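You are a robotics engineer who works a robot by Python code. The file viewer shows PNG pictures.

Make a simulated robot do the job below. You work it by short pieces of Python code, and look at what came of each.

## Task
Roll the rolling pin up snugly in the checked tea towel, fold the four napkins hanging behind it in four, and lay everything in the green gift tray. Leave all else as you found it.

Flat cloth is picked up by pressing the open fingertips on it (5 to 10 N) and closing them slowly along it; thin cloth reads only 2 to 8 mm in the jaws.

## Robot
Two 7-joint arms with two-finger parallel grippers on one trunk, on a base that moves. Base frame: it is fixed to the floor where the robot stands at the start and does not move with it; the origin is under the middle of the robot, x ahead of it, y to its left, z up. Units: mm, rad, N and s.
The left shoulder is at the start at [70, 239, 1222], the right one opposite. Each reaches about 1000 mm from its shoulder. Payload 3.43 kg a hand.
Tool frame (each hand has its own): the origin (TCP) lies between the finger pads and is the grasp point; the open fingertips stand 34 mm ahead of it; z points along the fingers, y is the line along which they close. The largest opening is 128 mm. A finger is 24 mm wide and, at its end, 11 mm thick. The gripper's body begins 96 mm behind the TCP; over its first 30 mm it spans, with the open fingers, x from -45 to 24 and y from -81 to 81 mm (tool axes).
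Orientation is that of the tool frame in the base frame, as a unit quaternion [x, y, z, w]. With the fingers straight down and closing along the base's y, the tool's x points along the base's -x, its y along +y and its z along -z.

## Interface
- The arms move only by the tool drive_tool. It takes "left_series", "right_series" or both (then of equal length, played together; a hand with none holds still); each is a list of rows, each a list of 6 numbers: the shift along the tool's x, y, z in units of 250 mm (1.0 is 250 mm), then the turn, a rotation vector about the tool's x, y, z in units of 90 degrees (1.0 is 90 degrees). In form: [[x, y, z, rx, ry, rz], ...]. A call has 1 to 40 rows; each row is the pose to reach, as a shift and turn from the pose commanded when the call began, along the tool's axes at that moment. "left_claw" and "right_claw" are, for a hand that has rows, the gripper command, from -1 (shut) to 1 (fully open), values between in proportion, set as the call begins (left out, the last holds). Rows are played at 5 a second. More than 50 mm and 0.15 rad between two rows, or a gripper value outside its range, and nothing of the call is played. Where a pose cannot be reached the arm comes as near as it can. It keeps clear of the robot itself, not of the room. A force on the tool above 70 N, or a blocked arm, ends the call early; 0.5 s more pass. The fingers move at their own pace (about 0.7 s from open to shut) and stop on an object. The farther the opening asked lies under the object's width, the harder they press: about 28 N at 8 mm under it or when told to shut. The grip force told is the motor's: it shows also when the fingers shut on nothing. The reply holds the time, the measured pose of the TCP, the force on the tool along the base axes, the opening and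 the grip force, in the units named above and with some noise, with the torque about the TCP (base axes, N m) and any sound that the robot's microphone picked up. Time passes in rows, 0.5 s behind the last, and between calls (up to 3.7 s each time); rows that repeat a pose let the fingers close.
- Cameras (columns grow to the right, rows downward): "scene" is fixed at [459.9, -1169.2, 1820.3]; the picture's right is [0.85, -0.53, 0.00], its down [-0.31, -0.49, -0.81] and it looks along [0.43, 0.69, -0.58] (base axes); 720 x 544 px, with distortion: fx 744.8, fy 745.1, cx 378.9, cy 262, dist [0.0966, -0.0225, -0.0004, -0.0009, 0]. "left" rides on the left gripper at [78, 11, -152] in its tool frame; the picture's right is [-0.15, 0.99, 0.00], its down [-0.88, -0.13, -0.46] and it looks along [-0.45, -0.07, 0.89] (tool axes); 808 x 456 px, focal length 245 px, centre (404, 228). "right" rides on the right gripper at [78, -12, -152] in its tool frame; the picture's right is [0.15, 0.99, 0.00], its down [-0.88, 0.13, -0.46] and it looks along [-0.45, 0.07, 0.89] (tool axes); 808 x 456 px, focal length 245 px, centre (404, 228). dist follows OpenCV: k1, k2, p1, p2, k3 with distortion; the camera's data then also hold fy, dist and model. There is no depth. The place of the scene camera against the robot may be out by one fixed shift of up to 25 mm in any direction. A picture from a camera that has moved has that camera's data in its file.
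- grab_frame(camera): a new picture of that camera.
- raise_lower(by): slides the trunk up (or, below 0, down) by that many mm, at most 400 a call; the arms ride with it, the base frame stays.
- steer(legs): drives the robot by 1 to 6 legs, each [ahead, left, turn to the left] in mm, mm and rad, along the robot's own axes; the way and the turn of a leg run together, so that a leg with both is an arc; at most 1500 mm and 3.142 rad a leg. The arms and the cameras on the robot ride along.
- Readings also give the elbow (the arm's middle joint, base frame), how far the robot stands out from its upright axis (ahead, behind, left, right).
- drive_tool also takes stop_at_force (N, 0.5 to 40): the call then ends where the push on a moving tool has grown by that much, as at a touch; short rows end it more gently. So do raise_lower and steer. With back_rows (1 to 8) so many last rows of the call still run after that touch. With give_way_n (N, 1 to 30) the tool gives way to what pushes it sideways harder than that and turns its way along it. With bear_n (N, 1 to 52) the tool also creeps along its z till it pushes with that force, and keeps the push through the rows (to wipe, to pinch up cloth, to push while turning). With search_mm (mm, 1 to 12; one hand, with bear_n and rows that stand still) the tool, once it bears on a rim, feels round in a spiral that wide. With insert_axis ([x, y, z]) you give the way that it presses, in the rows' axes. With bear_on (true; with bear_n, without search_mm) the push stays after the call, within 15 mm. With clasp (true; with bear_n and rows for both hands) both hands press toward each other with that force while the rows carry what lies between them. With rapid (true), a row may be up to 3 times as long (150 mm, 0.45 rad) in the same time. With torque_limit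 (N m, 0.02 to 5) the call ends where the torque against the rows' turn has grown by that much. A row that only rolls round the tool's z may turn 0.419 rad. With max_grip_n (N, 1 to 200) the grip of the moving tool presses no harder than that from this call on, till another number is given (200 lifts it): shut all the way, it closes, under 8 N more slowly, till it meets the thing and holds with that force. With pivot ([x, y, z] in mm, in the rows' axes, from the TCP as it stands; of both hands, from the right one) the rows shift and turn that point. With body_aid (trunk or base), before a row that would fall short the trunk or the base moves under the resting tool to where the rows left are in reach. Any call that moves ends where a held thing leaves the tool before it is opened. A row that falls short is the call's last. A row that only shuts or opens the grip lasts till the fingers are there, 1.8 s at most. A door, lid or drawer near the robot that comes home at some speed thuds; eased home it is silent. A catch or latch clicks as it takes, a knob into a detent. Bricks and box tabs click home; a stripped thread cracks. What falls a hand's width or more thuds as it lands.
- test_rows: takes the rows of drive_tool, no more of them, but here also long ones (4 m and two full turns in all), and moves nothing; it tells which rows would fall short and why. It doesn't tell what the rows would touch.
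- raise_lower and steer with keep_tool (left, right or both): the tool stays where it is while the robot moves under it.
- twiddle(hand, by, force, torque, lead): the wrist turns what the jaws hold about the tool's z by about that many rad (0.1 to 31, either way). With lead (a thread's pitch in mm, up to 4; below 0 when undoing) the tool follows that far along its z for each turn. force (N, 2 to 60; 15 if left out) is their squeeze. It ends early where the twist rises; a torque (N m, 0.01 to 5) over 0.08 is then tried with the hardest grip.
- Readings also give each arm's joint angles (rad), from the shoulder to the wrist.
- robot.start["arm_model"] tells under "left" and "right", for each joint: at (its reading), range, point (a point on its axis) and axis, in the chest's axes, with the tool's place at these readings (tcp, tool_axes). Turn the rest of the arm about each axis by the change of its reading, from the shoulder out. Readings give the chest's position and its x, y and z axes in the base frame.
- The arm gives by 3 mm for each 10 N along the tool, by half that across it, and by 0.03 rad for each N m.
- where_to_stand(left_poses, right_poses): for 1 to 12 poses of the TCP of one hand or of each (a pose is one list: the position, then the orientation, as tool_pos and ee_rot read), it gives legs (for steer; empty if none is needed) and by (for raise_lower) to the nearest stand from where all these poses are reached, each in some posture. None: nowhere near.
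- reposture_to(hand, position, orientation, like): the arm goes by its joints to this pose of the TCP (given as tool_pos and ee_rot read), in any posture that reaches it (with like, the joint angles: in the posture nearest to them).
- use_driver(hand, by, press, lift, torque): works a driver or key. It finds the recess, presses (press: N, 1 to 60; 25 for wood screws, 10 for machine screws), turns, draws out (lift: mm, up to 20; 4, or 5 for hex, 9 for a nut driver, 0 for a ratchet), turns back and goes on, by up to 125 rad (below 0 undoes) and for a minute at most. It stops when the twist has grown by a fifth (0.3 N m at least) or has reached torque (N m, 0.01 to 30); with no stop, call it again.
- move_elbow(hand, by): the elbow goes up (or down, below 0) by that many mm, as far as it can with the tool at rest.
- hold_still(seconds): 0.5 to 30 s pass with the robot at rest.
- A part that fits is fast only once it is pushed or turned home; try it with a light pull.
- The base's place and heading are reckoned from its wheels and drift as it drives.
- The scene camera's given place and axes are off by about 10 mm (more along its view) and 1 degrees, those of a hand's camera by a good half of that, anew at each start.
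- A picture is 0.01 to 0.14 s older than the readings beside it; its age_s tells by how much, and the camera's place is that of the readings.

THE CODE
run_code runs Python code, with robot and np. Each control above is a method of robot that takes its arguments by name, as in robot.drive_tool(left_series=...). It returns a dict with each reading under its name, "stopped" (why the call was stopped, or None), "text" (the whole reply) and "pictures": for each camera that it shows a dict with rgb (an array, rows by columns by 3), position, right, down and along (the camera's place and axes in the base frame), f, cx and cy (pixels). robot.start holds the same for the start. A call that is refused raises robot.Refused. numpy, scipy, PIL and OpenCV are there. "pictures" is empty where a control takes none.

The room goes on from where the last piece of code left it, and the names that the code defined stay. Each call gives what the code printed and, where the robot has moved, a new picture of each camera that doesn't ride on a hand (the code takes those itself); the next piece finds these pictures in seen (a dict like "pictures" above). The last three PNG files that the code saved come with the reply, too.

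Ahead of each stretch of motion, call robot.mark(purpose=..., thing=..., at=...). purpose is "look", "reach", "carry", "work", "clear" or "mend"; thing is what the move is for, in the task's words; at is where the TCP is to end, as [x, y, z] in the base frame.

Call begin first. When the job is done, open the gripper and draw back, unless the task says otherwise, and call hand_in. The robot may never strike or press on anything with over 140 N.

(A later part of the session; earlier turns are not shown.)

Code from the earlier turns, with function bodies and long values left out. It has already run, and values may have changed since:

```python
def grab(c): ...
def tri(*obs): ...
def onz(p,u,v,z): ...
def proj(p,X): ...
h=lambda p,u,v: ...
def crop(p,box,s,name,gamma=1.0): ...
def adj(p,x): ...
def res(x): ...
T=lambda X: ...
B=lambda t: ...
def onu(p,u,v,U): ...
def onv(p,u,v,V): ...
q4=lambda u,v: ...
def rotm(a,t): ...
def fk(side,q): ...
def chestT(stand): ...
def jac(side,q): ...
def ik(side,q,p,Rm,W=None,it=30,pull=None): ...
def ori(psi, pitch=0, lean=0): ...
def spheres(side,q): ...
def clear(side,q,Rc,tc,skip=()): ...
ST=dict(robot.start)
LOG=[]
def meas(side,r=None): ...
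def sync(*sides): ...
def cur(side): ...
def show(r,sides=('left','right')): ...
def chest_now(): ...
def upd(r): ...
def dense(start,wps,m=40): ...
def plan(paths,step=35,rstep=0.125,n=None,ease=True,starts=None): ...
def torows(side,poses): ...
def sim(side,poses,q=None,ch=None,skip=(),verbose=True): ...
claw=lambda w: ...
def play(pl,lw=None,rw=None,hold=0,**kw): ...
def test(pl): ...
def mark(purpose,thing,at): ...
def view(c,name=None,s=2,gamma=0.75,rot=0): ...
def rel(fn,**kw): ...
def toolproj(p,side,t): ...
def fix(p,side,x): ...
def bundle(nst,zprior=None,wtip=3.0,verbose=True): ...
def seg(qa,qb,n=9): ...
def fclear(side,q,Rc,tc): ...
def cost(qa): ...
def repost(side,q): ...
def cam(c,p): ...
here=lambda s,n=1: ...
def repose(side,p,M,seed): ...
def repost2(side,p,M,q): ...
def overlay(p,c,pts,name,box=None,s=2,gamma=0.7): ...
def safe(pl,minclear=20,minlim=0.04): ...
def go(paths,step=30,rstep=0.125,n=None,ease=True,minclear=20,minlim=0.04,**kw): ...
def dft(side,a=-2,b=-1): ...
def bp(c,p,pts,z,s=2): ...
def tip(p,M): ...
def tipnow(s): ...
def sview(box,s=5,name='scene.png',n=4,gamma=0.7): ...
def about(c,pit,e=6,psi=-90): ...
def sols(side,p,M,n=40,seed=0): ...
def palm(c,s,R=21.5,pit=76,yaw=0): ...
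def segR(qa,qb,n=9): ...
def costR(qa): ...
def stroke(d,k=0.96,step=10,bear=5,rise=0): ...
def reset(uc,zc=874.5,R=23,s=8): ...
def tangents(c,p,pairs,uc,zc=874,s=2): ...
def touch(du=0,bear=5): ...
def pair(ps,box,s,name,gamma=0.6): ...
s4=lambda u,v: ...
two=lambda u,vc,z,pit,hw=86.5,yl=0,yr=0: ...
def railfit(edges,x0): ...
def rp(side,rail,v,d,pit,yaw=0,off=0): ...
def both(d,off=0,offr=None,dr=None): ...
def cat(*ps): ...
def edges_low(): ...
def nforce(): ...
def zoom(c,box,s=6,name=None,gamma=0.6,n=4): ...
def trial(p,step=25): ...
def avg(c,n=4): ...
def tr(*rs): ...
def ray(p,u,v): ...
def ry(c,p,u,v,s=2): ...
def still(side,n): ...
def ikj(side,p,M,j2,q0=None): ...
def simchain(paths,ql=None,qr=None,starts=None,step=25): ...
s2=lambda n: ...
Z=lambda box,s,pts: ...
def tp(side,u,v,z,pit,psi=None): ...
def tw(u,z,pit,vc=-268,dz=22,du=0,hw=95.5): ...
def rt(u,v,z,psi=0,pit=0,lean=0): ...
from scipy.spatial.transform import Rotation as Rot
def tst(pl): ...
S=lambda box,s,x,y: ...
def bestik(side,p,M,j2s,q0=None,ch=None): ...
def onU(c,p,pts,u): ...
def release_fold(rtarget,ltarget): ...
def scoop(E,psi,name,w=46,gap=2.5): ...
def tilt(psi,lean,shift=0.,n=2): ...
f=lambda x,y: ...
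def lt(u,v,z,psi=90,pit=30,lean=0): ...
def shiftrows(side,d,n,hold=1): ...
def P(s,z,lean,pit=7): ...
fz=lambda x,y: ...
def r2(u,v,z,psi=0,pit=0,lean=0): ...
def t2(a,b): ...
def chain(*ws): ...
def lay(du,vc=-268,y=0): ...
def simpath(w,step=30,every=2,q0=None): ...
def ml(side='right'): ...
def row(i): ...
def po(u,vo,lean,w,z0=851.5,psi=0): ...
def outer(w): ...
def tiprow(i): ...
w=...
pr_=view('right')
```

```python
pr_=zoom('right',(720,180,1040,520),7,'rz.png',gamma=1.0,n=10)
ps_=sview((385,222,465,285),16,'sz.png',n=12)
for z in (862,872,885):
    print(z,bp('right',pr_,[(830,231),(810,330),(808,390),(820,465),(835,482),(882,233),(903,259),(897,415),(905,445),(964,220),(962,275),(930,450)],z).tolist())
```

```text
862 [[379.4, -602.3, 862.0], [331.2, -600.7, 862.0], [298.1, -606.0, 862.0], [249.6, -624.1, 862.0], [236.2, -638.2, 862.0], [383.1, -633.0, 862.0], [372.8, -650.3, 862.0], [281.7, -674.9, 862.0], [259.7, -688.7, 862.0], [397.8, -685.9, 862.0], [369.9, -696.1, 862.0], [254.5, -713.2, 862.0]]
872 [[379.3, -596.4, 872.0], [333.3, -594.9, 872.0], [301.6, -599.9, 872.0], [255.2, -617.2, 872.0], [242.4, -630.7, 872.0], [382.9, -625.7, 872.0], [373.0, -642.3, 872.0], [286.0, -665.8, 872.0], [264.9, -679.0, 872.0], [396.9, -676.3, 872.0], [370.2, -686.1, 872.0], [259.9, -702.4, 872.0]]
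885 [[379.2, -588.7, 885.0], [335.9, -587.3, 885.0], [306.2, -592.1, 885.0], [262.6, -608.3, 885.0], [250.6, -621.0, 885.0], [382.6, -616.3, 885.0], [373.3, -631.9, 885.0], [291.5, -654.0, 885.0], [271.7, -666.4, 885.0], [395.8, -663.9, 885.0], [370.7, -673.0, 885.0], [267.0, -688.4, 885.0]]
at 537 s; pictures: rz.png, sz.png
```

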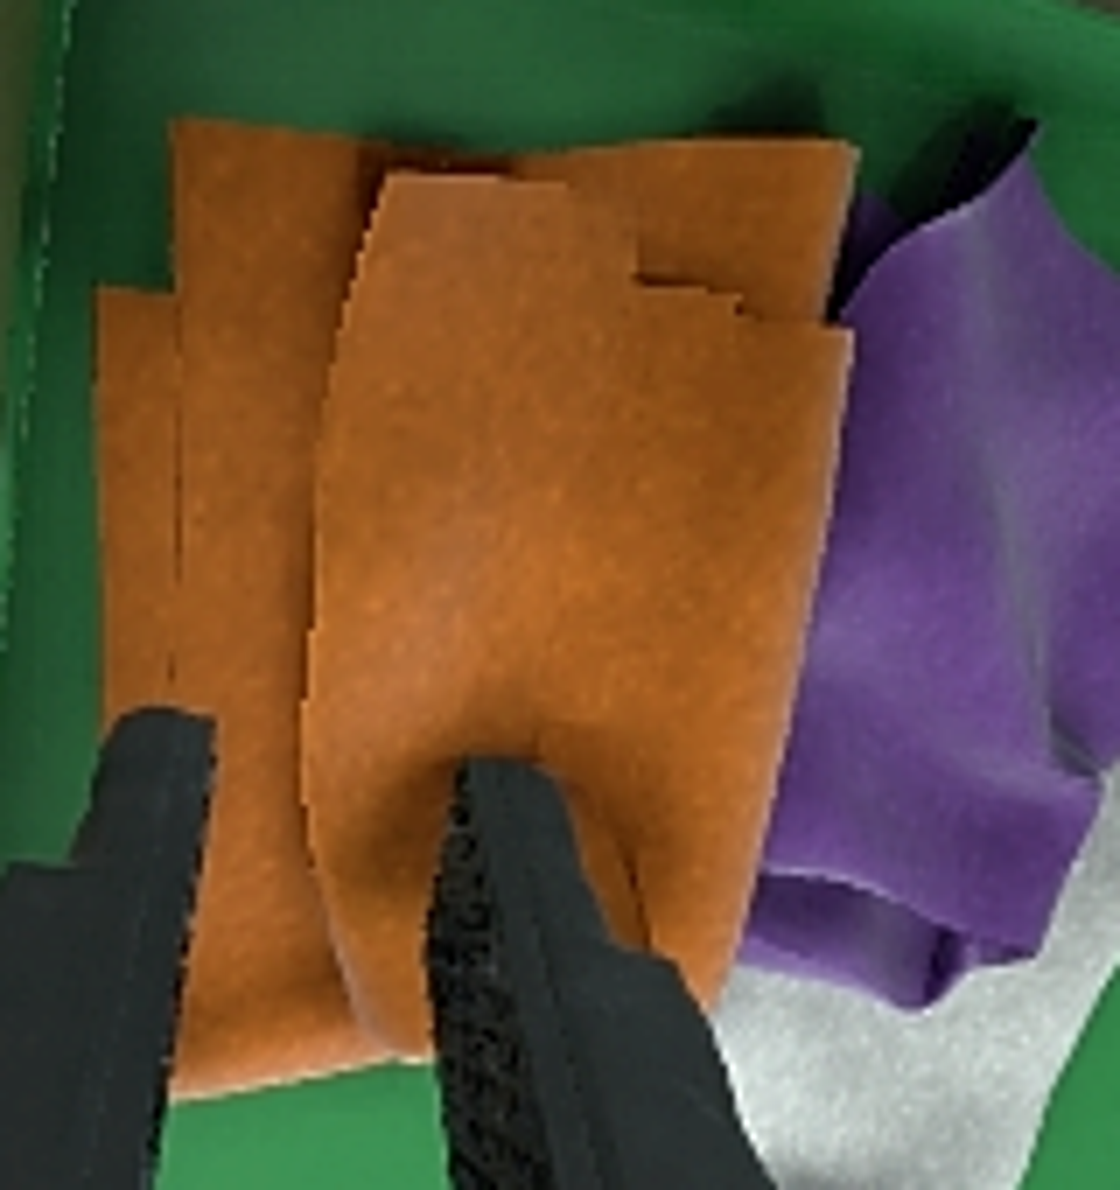

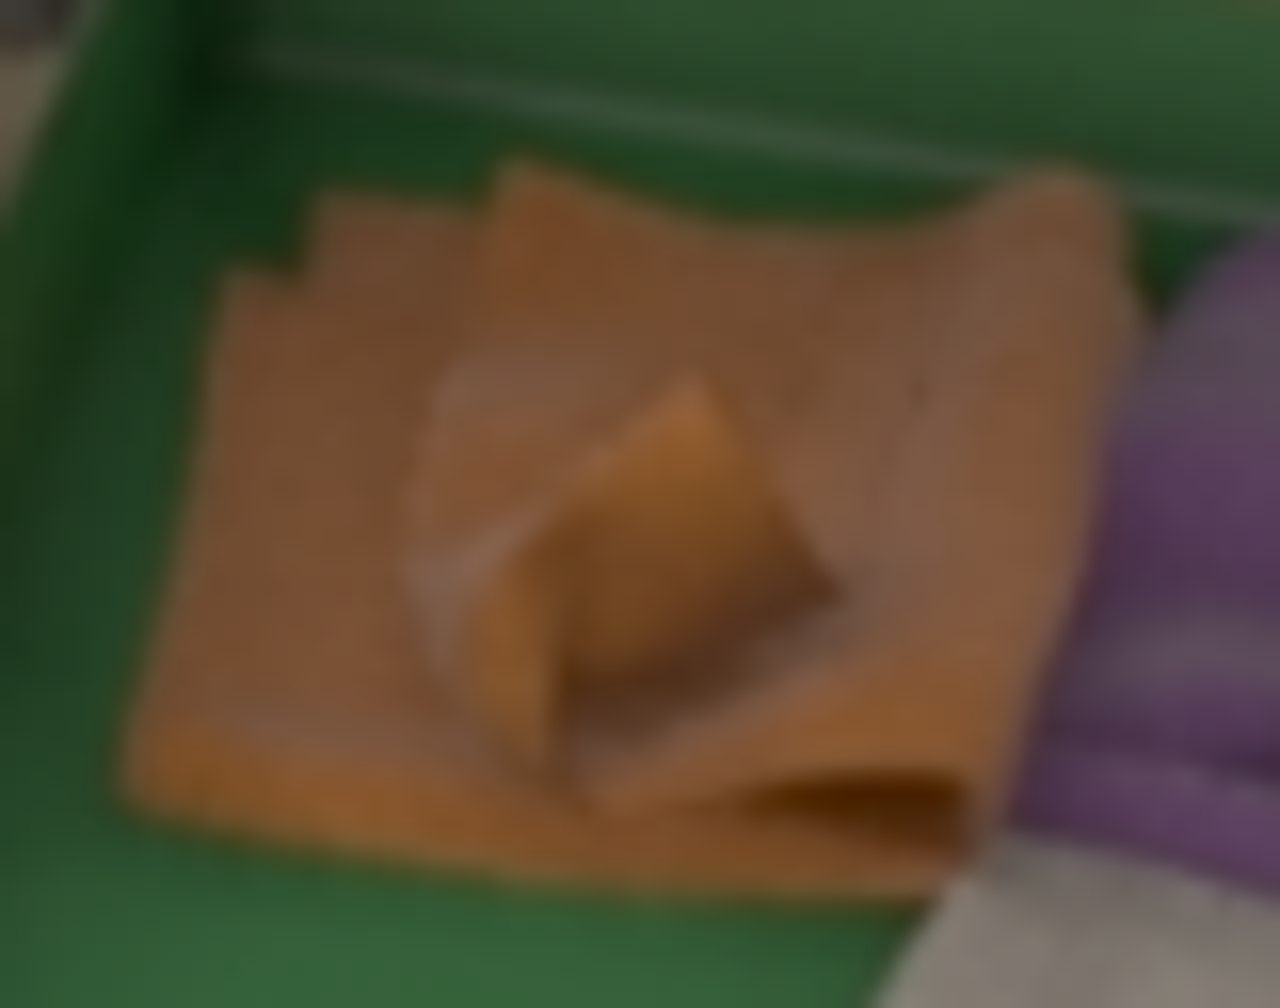

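```python
def sp(x,y,box=(385,222),s=16): return (box[0]+(x+0.5)/s-0.5,box[1]+(y+0.5)/s-0.5)
def rz(x,y,box=(720,180),s=7): return (box[0]+2*(x+0.5)/s-0.5,box[1]+2*(y+0.5)/s-0.5)
for nm,a,b in [('tail far top',(320,190),(175,120)),('tail far low',(228,266),(97,287)),('crease far',(510,155),(390,175)),('touch',(838,592),(645,925)),('crease near',(570,795),(400,1060)),('fold far',(1085,165),(855,143))]:
    print(nm,tr(ry('scene',ps_,*sp(*a),s=1),ry('right',pr_,*rz(*b))))
for z in (875,885,895,905): print('peak',bp('scene',ps_,[sp(700,368),sp(838,592),sp(560,520),sp(985,790)],z,s=1).tolist())
```

```text
tail far top (array([ 381.5, -572.3,  855.7]), [0.1, 0.1])
tail far low (array([ 359.5, -564.1,  855.5]), [0.1, 0.1])
crease far (array([ 380.1, -599.9,  867.4]), [0.4, 0.4])
touch (array([ 270.2, -669.6,  880.7]), [0.1, 0.1])
crease near (array([ 237.1, -638.8,  863.3]), [2.2, 2.2])
fold far (array([ 397.2, -680.1,  868.8]), [0.5, 0.5])
peak [[324.8, -639.4, 875.0], [278.0, -668.4, 875.0], [284.3, -628.6, 875.0], [239.5, -695.9, 875.0]]
peak [[310.6, -642.0, 885.0], [264.3, -670.6, 885.0], [270.6, -631.2, 885.0], [226.2, -697.9, 885.0]]
peak [[296.5, -644.5, 895.0], [250.7, -672.8, 895.0], [256.8, -633.9, 895.0], [213.0, -699.8, 895.0]]
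peak [[282.3, -647.1, 905.0], [237.0, -675.1, 905.0], [243.1, -636.6, 905.0], [199.7, -701.8, 905.0]]
at 537 s; pictures: none, as the robot has not moved
```

```python
mark('mend','orange napkin',r2(270,-687,866,-14,4,2)[0])
go({'right':[r2(290,-640,945,-6,4,-12),r2(271,-688,925,-14,4,0),r2(270,-688,884,-14,4,2)]},step=20,rw=0,max_grip_n=40)
pr_=zoom('right',(620,200,1060,620),5,'rz.png',gamma=1.0,n=6)
ps_=sview((385,212,475,290),14,'sz.png',n=8)
```

```text
sim right 11 q [ 0.97  0.56 -1.18  0.9   1.15 -1.23 -2.82] elb [ -73. -688. 1255.] err 0.0 lim 0.18 (101, 'body', 'tray')
t 539.9 stopped: None {}
  right p [ 267.1 -690.8  914. ] z [ 0.07  0.01 -1.  ] F [-0.1 -0.2  1. ] w 0.0 g 22.3 elb [ -76. -691. 1253.] q [ 0.96  0.56 -1.17  0.92  1.14 -1.24 -2.82] (102, 'body', 'tray')
at 540 s; pictures: scene, rz.png, sz.png
```

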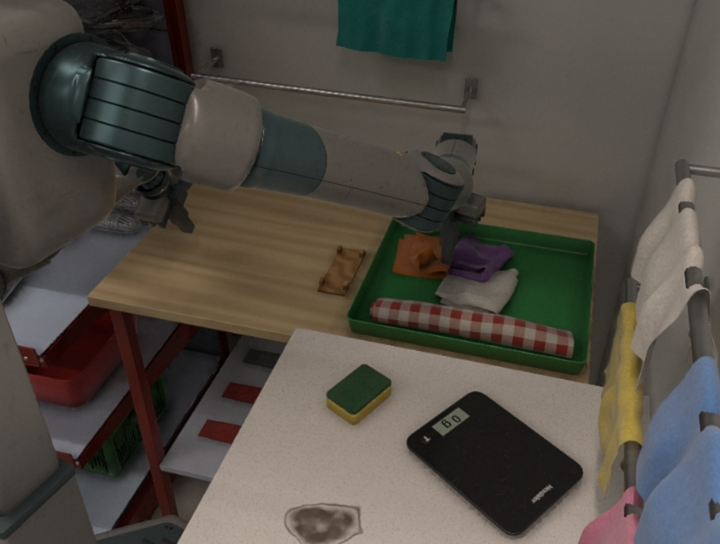

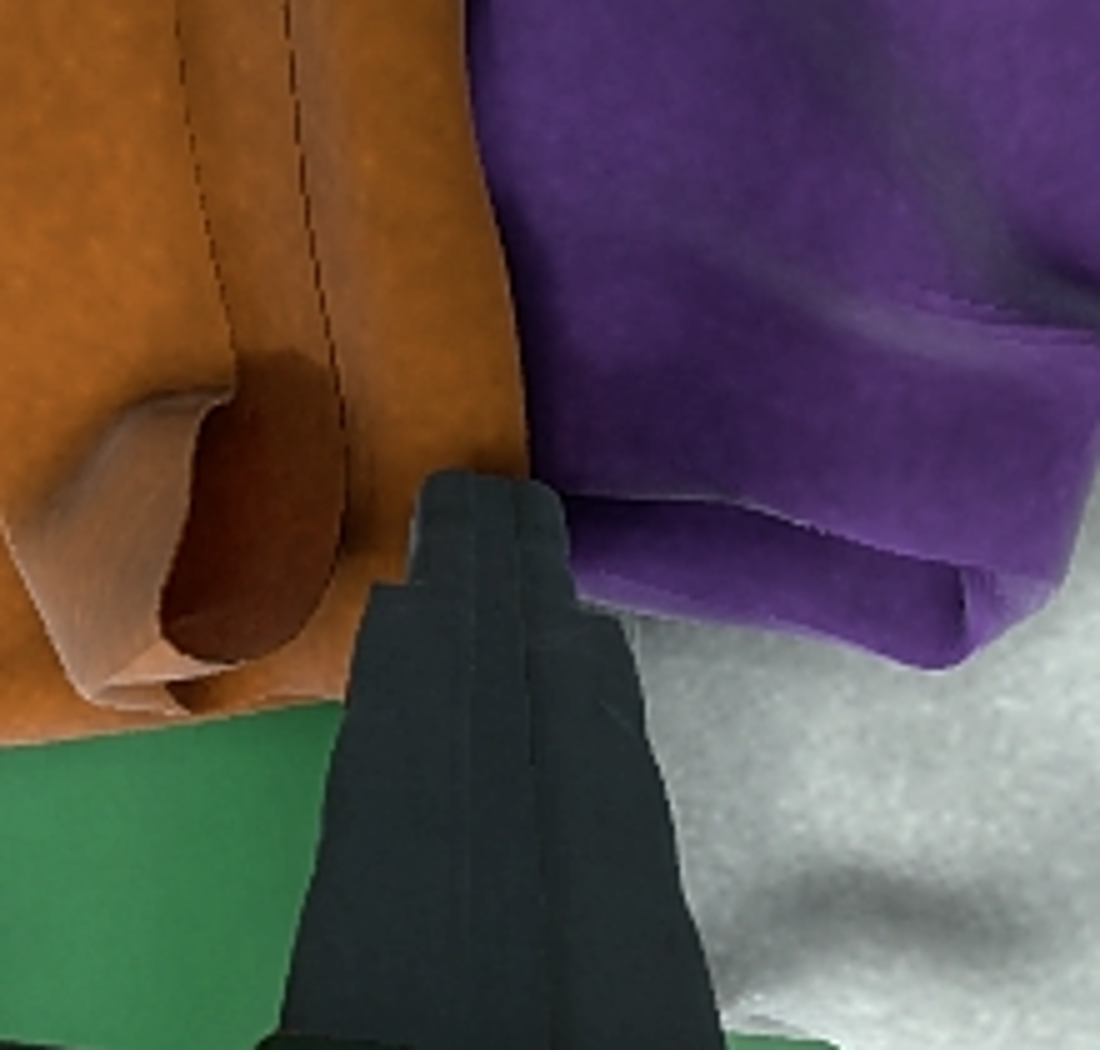

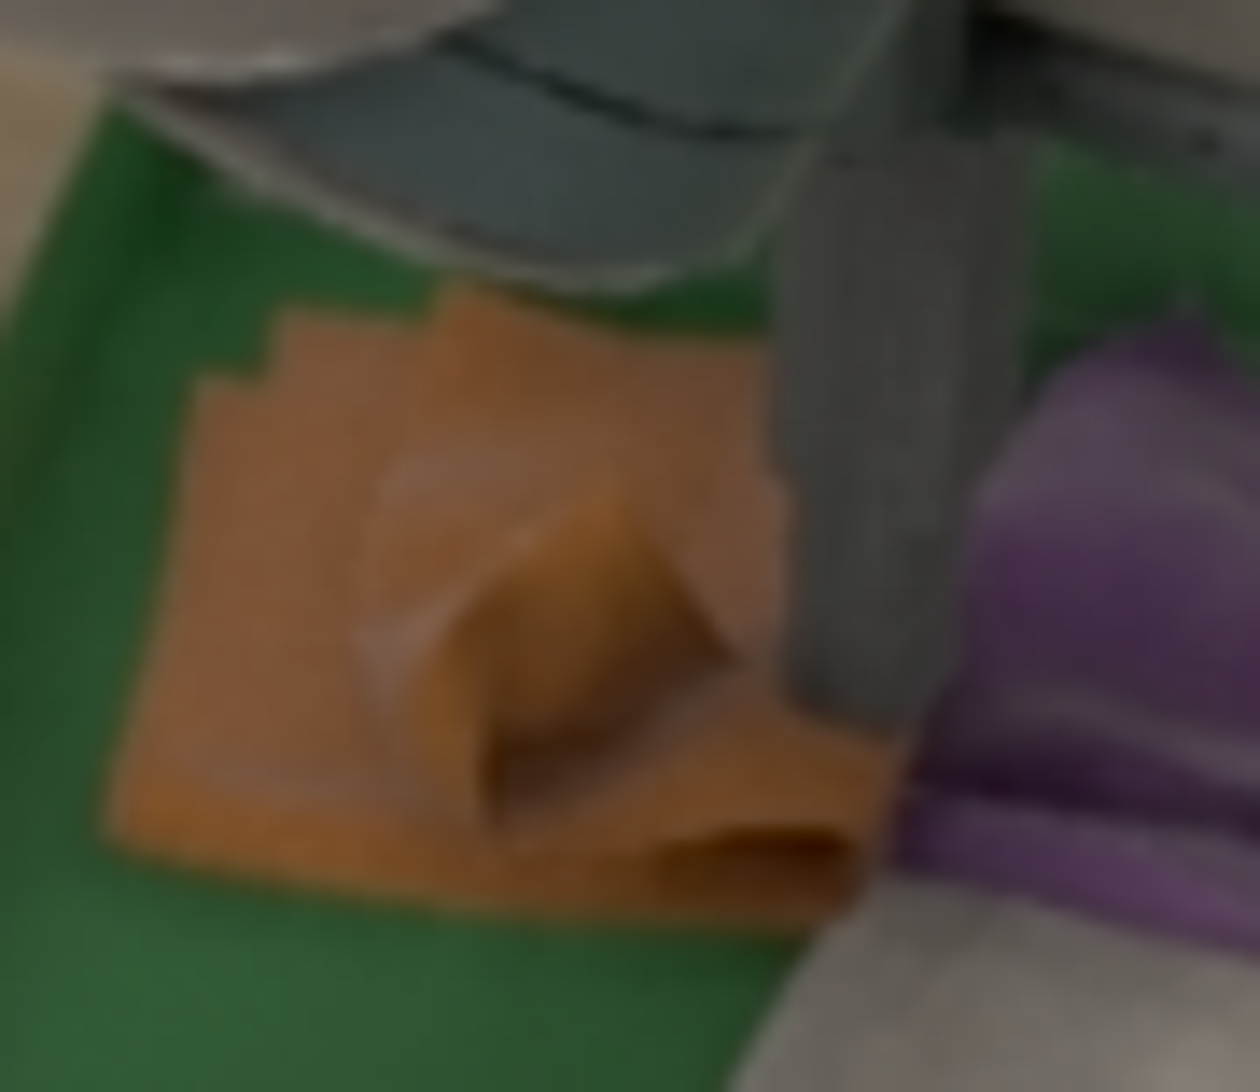

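```python
play({'right':[r2(271,-681,883,-14,4,2),r2(271,-680,873,-14,4,2)]})
play(still('right',4),bear_n=6)
tiprow(len(LOG)-1)
pr_=zoom('right',(560,160,1000,620),5,'rz.png',gamma=1.0,n=6)
ps_=sview((385,212,475,290),14,'sz.png',n=8)
```

```text
t 540.8 stopped: None {}
  right p [ 269.2 -682.   903.6] z [ 0.07  0.01 -1.  ] F [-0.  -0.5  2. ] w 0.0 g 22.3 elb [ -72. -682. 1247.] q [ 0.96  0.54 -1.17  0.9   1.13 -1.22 -2.81] (91, 'body', 'tray')
t 542.0 stopped: None {}
  right p [ 269.7 -682.   902.4] z [ 0.07  0.01 -1.  ] F [ 0.3 -0.6  5.6] w 0.0 g 21.8 elb [ -71. -681. 1247.] q [ 0.96  0.54 -1.17  0.89  1.13 -1.22 -2.82] (90, 'body', 'tray')
226 [ 272. -682.  868.] lean 1.0 pit 4.0 psi -14.0 w 0.0
at 542 s; pictures: scene, rz.png, sz.png
```

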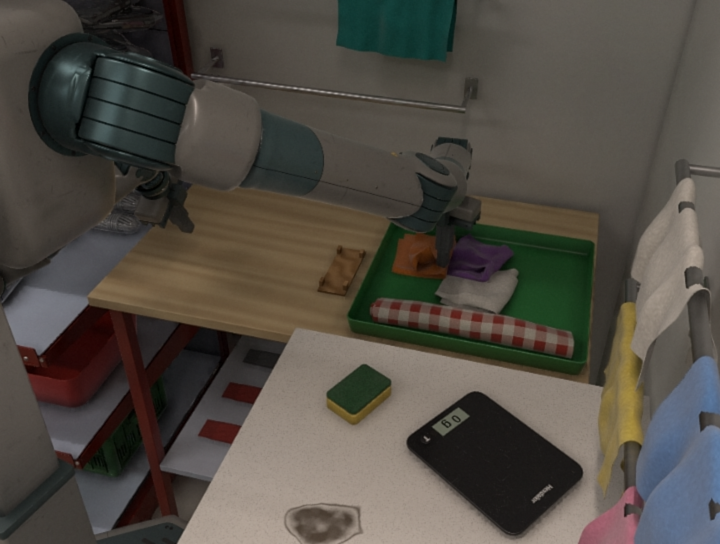

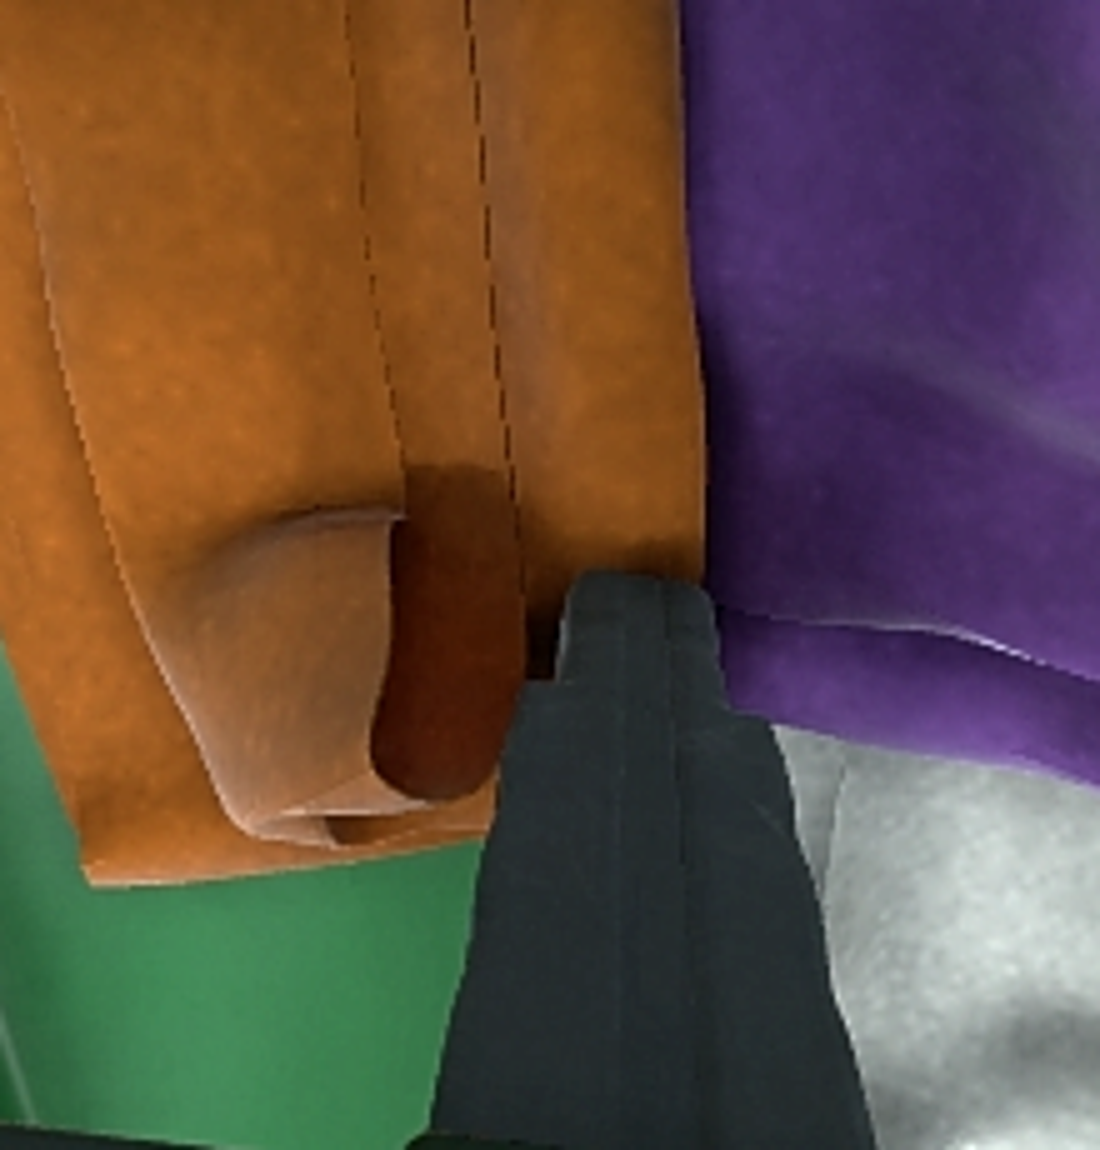

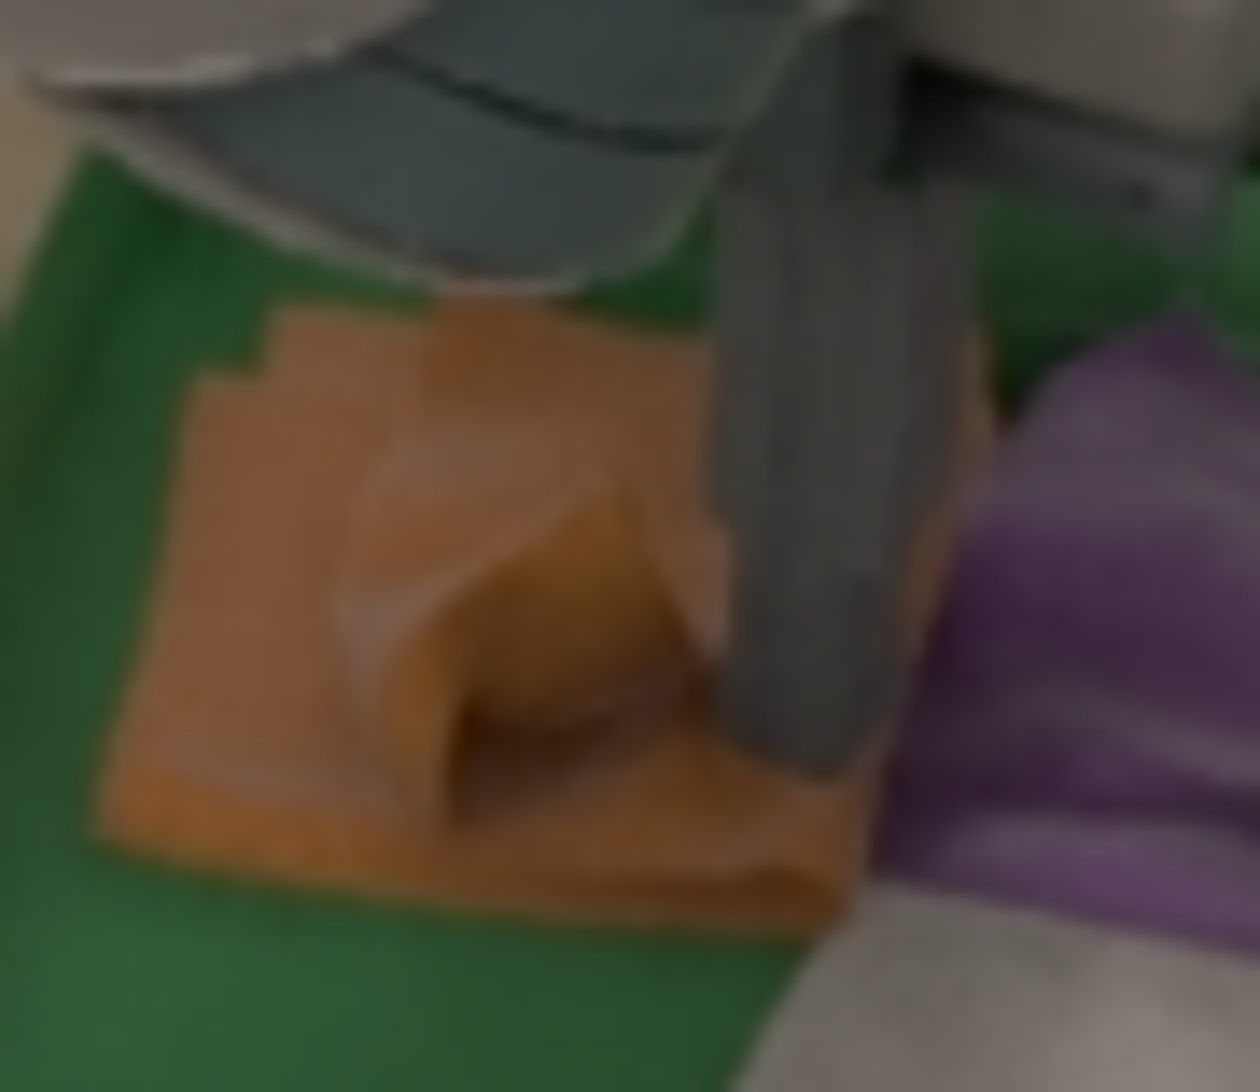

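```python
def plough(w0,w1,dlean=0,n=2,bear=6,hold=1):
    p,M=cur('right');c=p+34*M[:,2]+(w0/2+4)*M[:,1];rows=[]
    for k in range(1,n+1):
        f=k/n;w=w0+(w1-w0)*f;Mk=Rot.from_rotvec(M[:,0]*np.radians(dlean*f)).as_matrix()@M
        rows.append((c-(w/2+4)*Mk[:,1]-34*Mk[:,2],Mk))
    r=play({'right':rows},rw=w1,bear_n=bear,hold=hold,max_grip_n=200)
    p,M=cur('right');w=ST['right_width']
    print('outer',(p+34*M[:,2]+(w/2+4)*M[:,1]).round(1),'inner',(p+34*M[:,2]-(w/2+4)*M[:,1]).round(1))
plough(0,30,-3,n=1)
pr_=zoom('right',(560,160,1000,620),5,'rz.png',gamma=1.0,n=6)
ps_=sview((385,212,475,290),14,'sz.png',n=8)
```

```text
t 543.0 stopped: None {}
  right p [ 273.  -666.   899.3] z [ 0.06 -0.03 -1.  ] F [ 0.2 -0.3  0.1] w 30.0 g 0.1 elb [ -65. -672. 1245.] q [ 0.96  0.51 -1.2   0.92  1.07 -1.23 -2.74] (87, 'body', 'tray')
outer [ 270.5 -685.7  865.8] inner [ 279.6 -648.8  865. ]
at 543 s; pictures: scene, rz.png, sz.png
```

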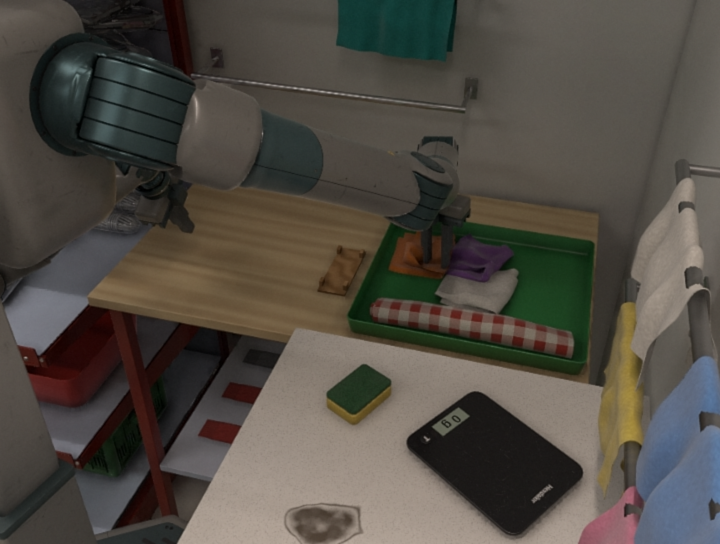

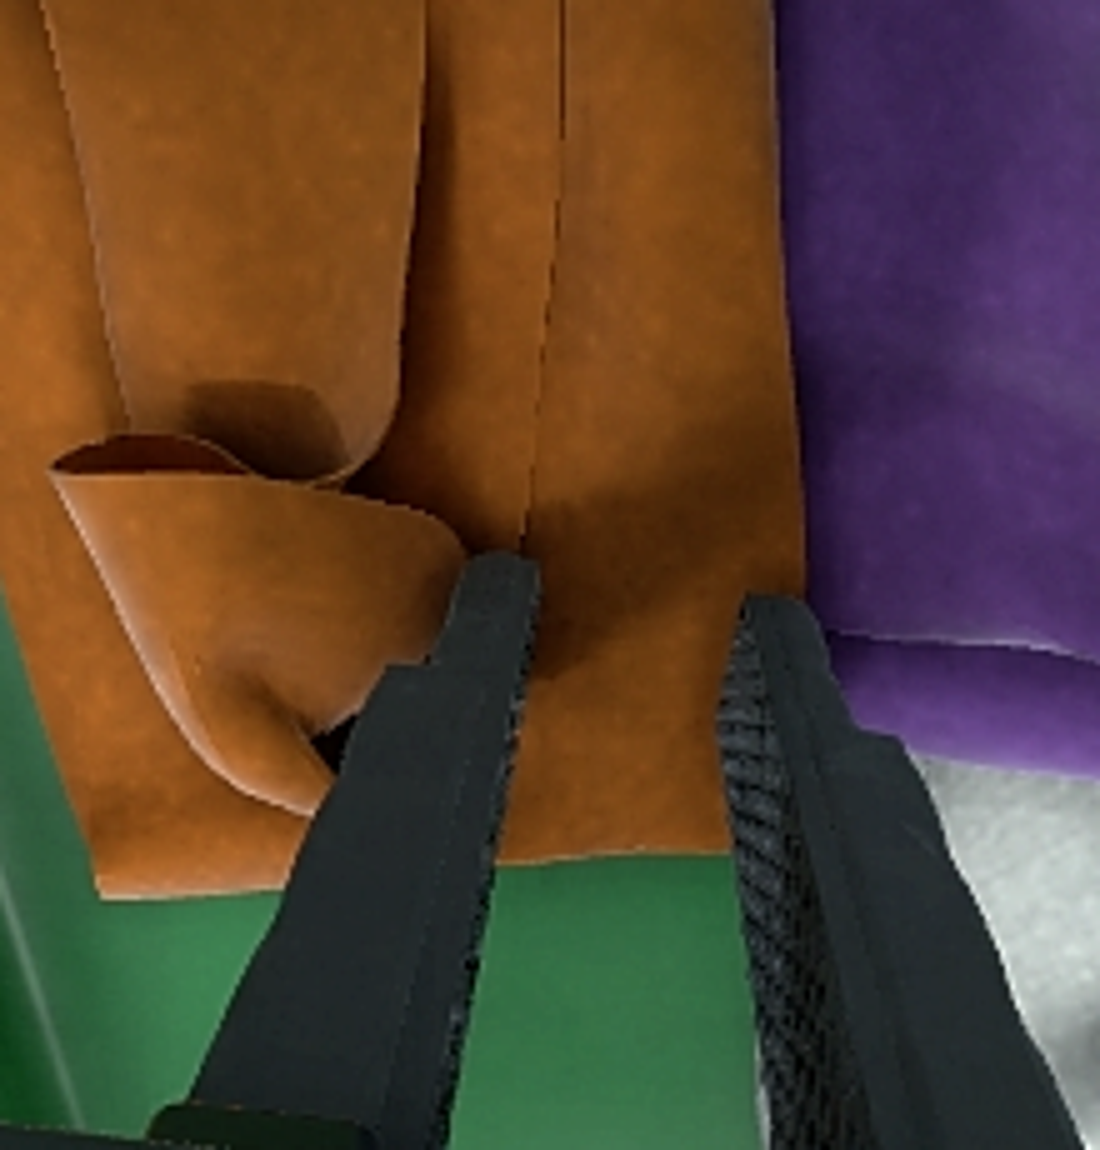

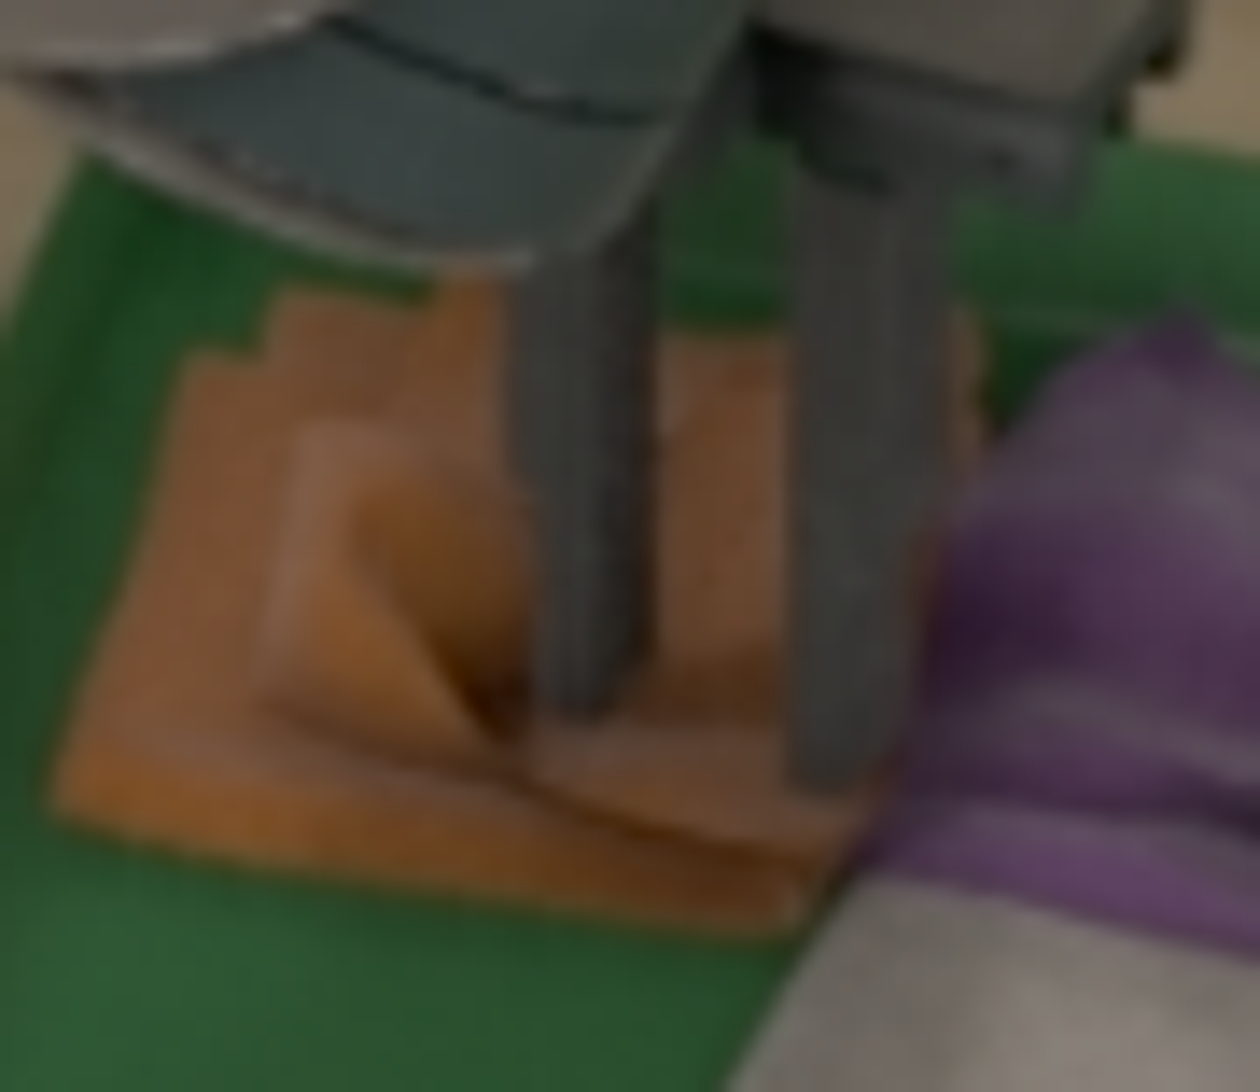

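```python
p,M=cur('right');c=p+34*M[:,2]+19*M[:,1]-4*M[:,1]
Mk=Rot.from_rotvec(M[:,0]*np.radians(3.0)).as_matrix()@M
play({'right':[(c-19*Mk[:,1]-34*Mk[:,2],Mk)]*4},bear_n=6)
plough(30,58,0,n=1)
pr_=zoom('right',(500,120,1000,620),4,'rz.png',gamma=1.0,n=6)
ps_=sview((385,212,475,290),14,'sz.png',n=8)
```

```text
t 544.2 stopped: None {}
  right p [ 274.  -663.5  893.2] z [ 0.07  0.02 -1.  ] F [-0.3 -1.2  2.3] w 30.1 g 0.3 elb [ -67. -670. 1241.] q [ 0.95  0.51 -1.17  0.88  1.11 -1.21 -2.79] (80, 'body', 'tray')
t 545.0 stopped: None {}
  right p [ 277.6 -649.4  892.6] z [ 0.07  0.01 -1.  ] F [-0.5 -1.7  3.1] w 58.2 g 0.1 elb [ -63. -665. 1239.] q [ 0.95  0.49 -1.18  0.89  1.1  -1.21 -2.77] (80, 'body', 'tray')
outer [ 272.1 -681.   857.7] inner [ 287.9 -616.8  859.7]
at 545 s; pictures: scene, rz.png, sz.png
```

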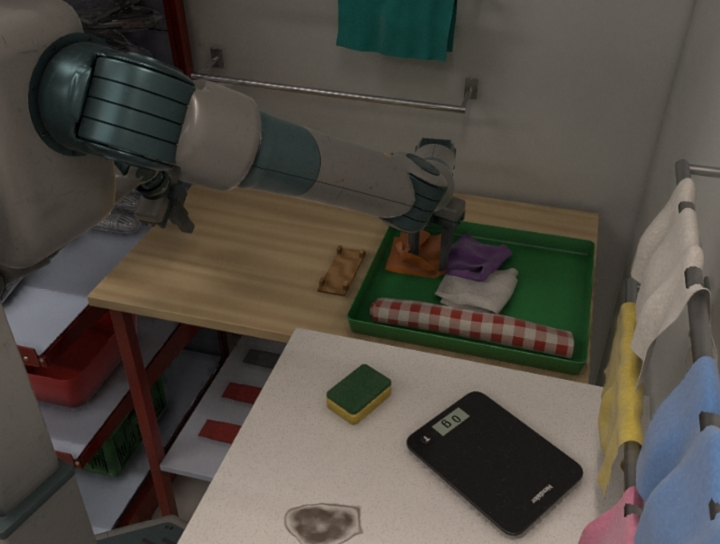

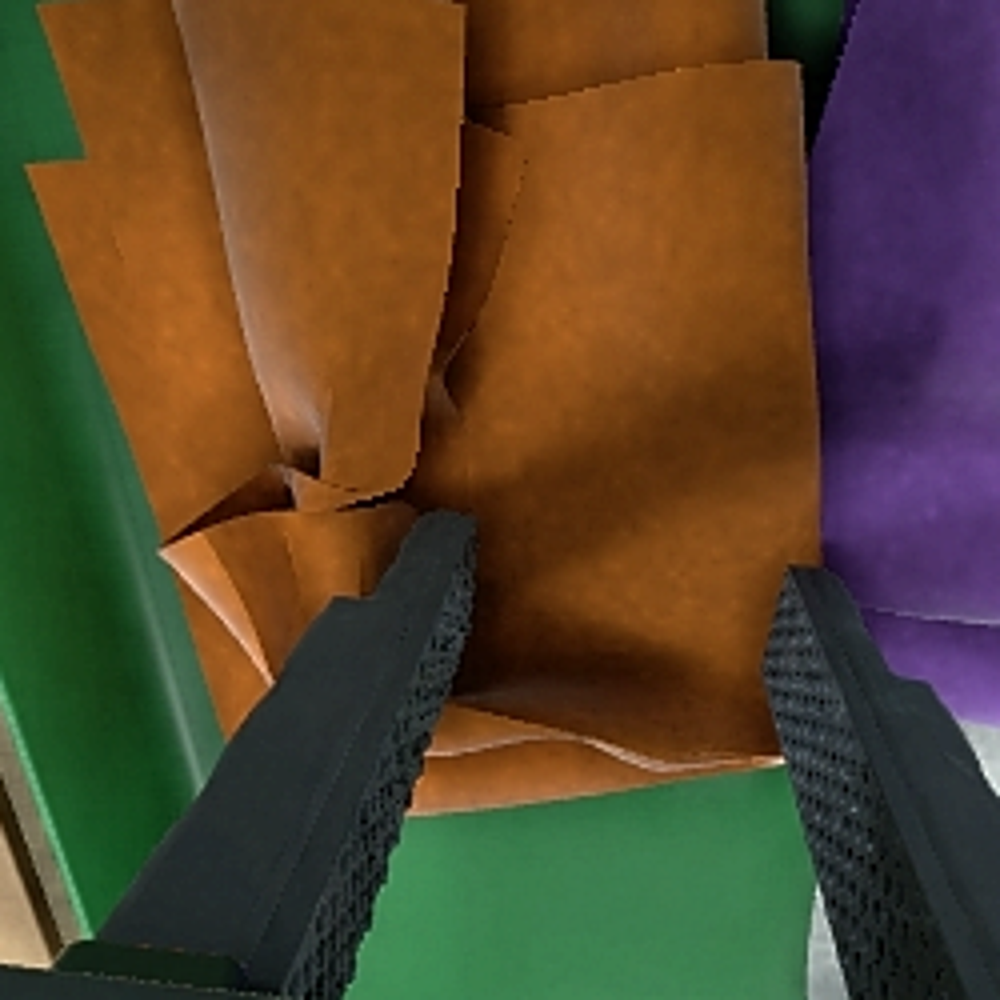

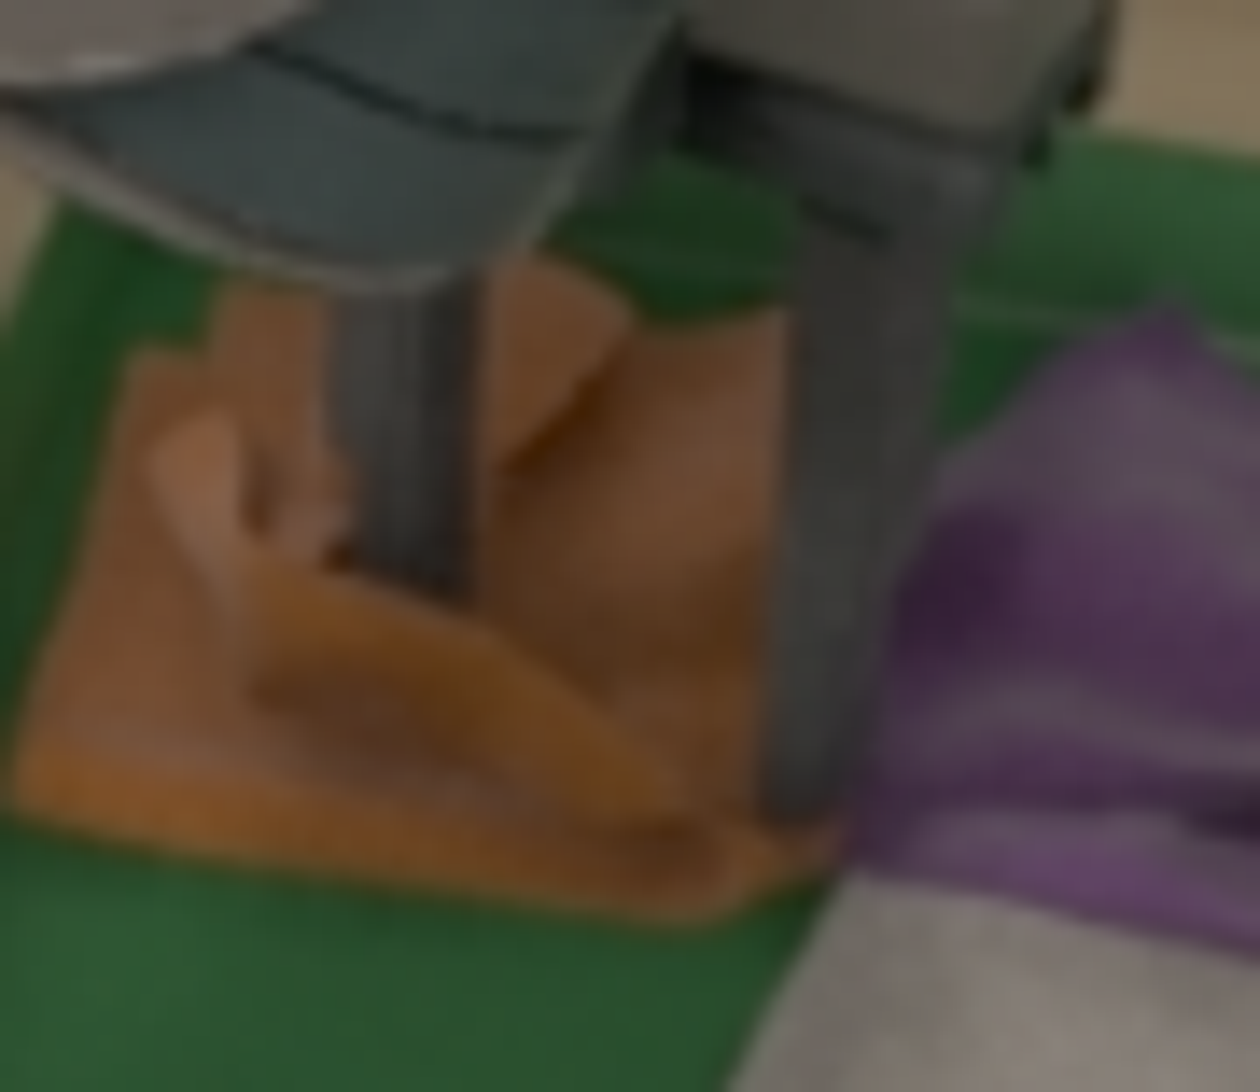

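```python
pr_=view('right',gamma=0.7)
pz=zoom('right',(420,40,980,560),5,'rz.png',gamma=0.9,n=10)
```

```text
at 545 s; pictures: right.png, rz.png
```

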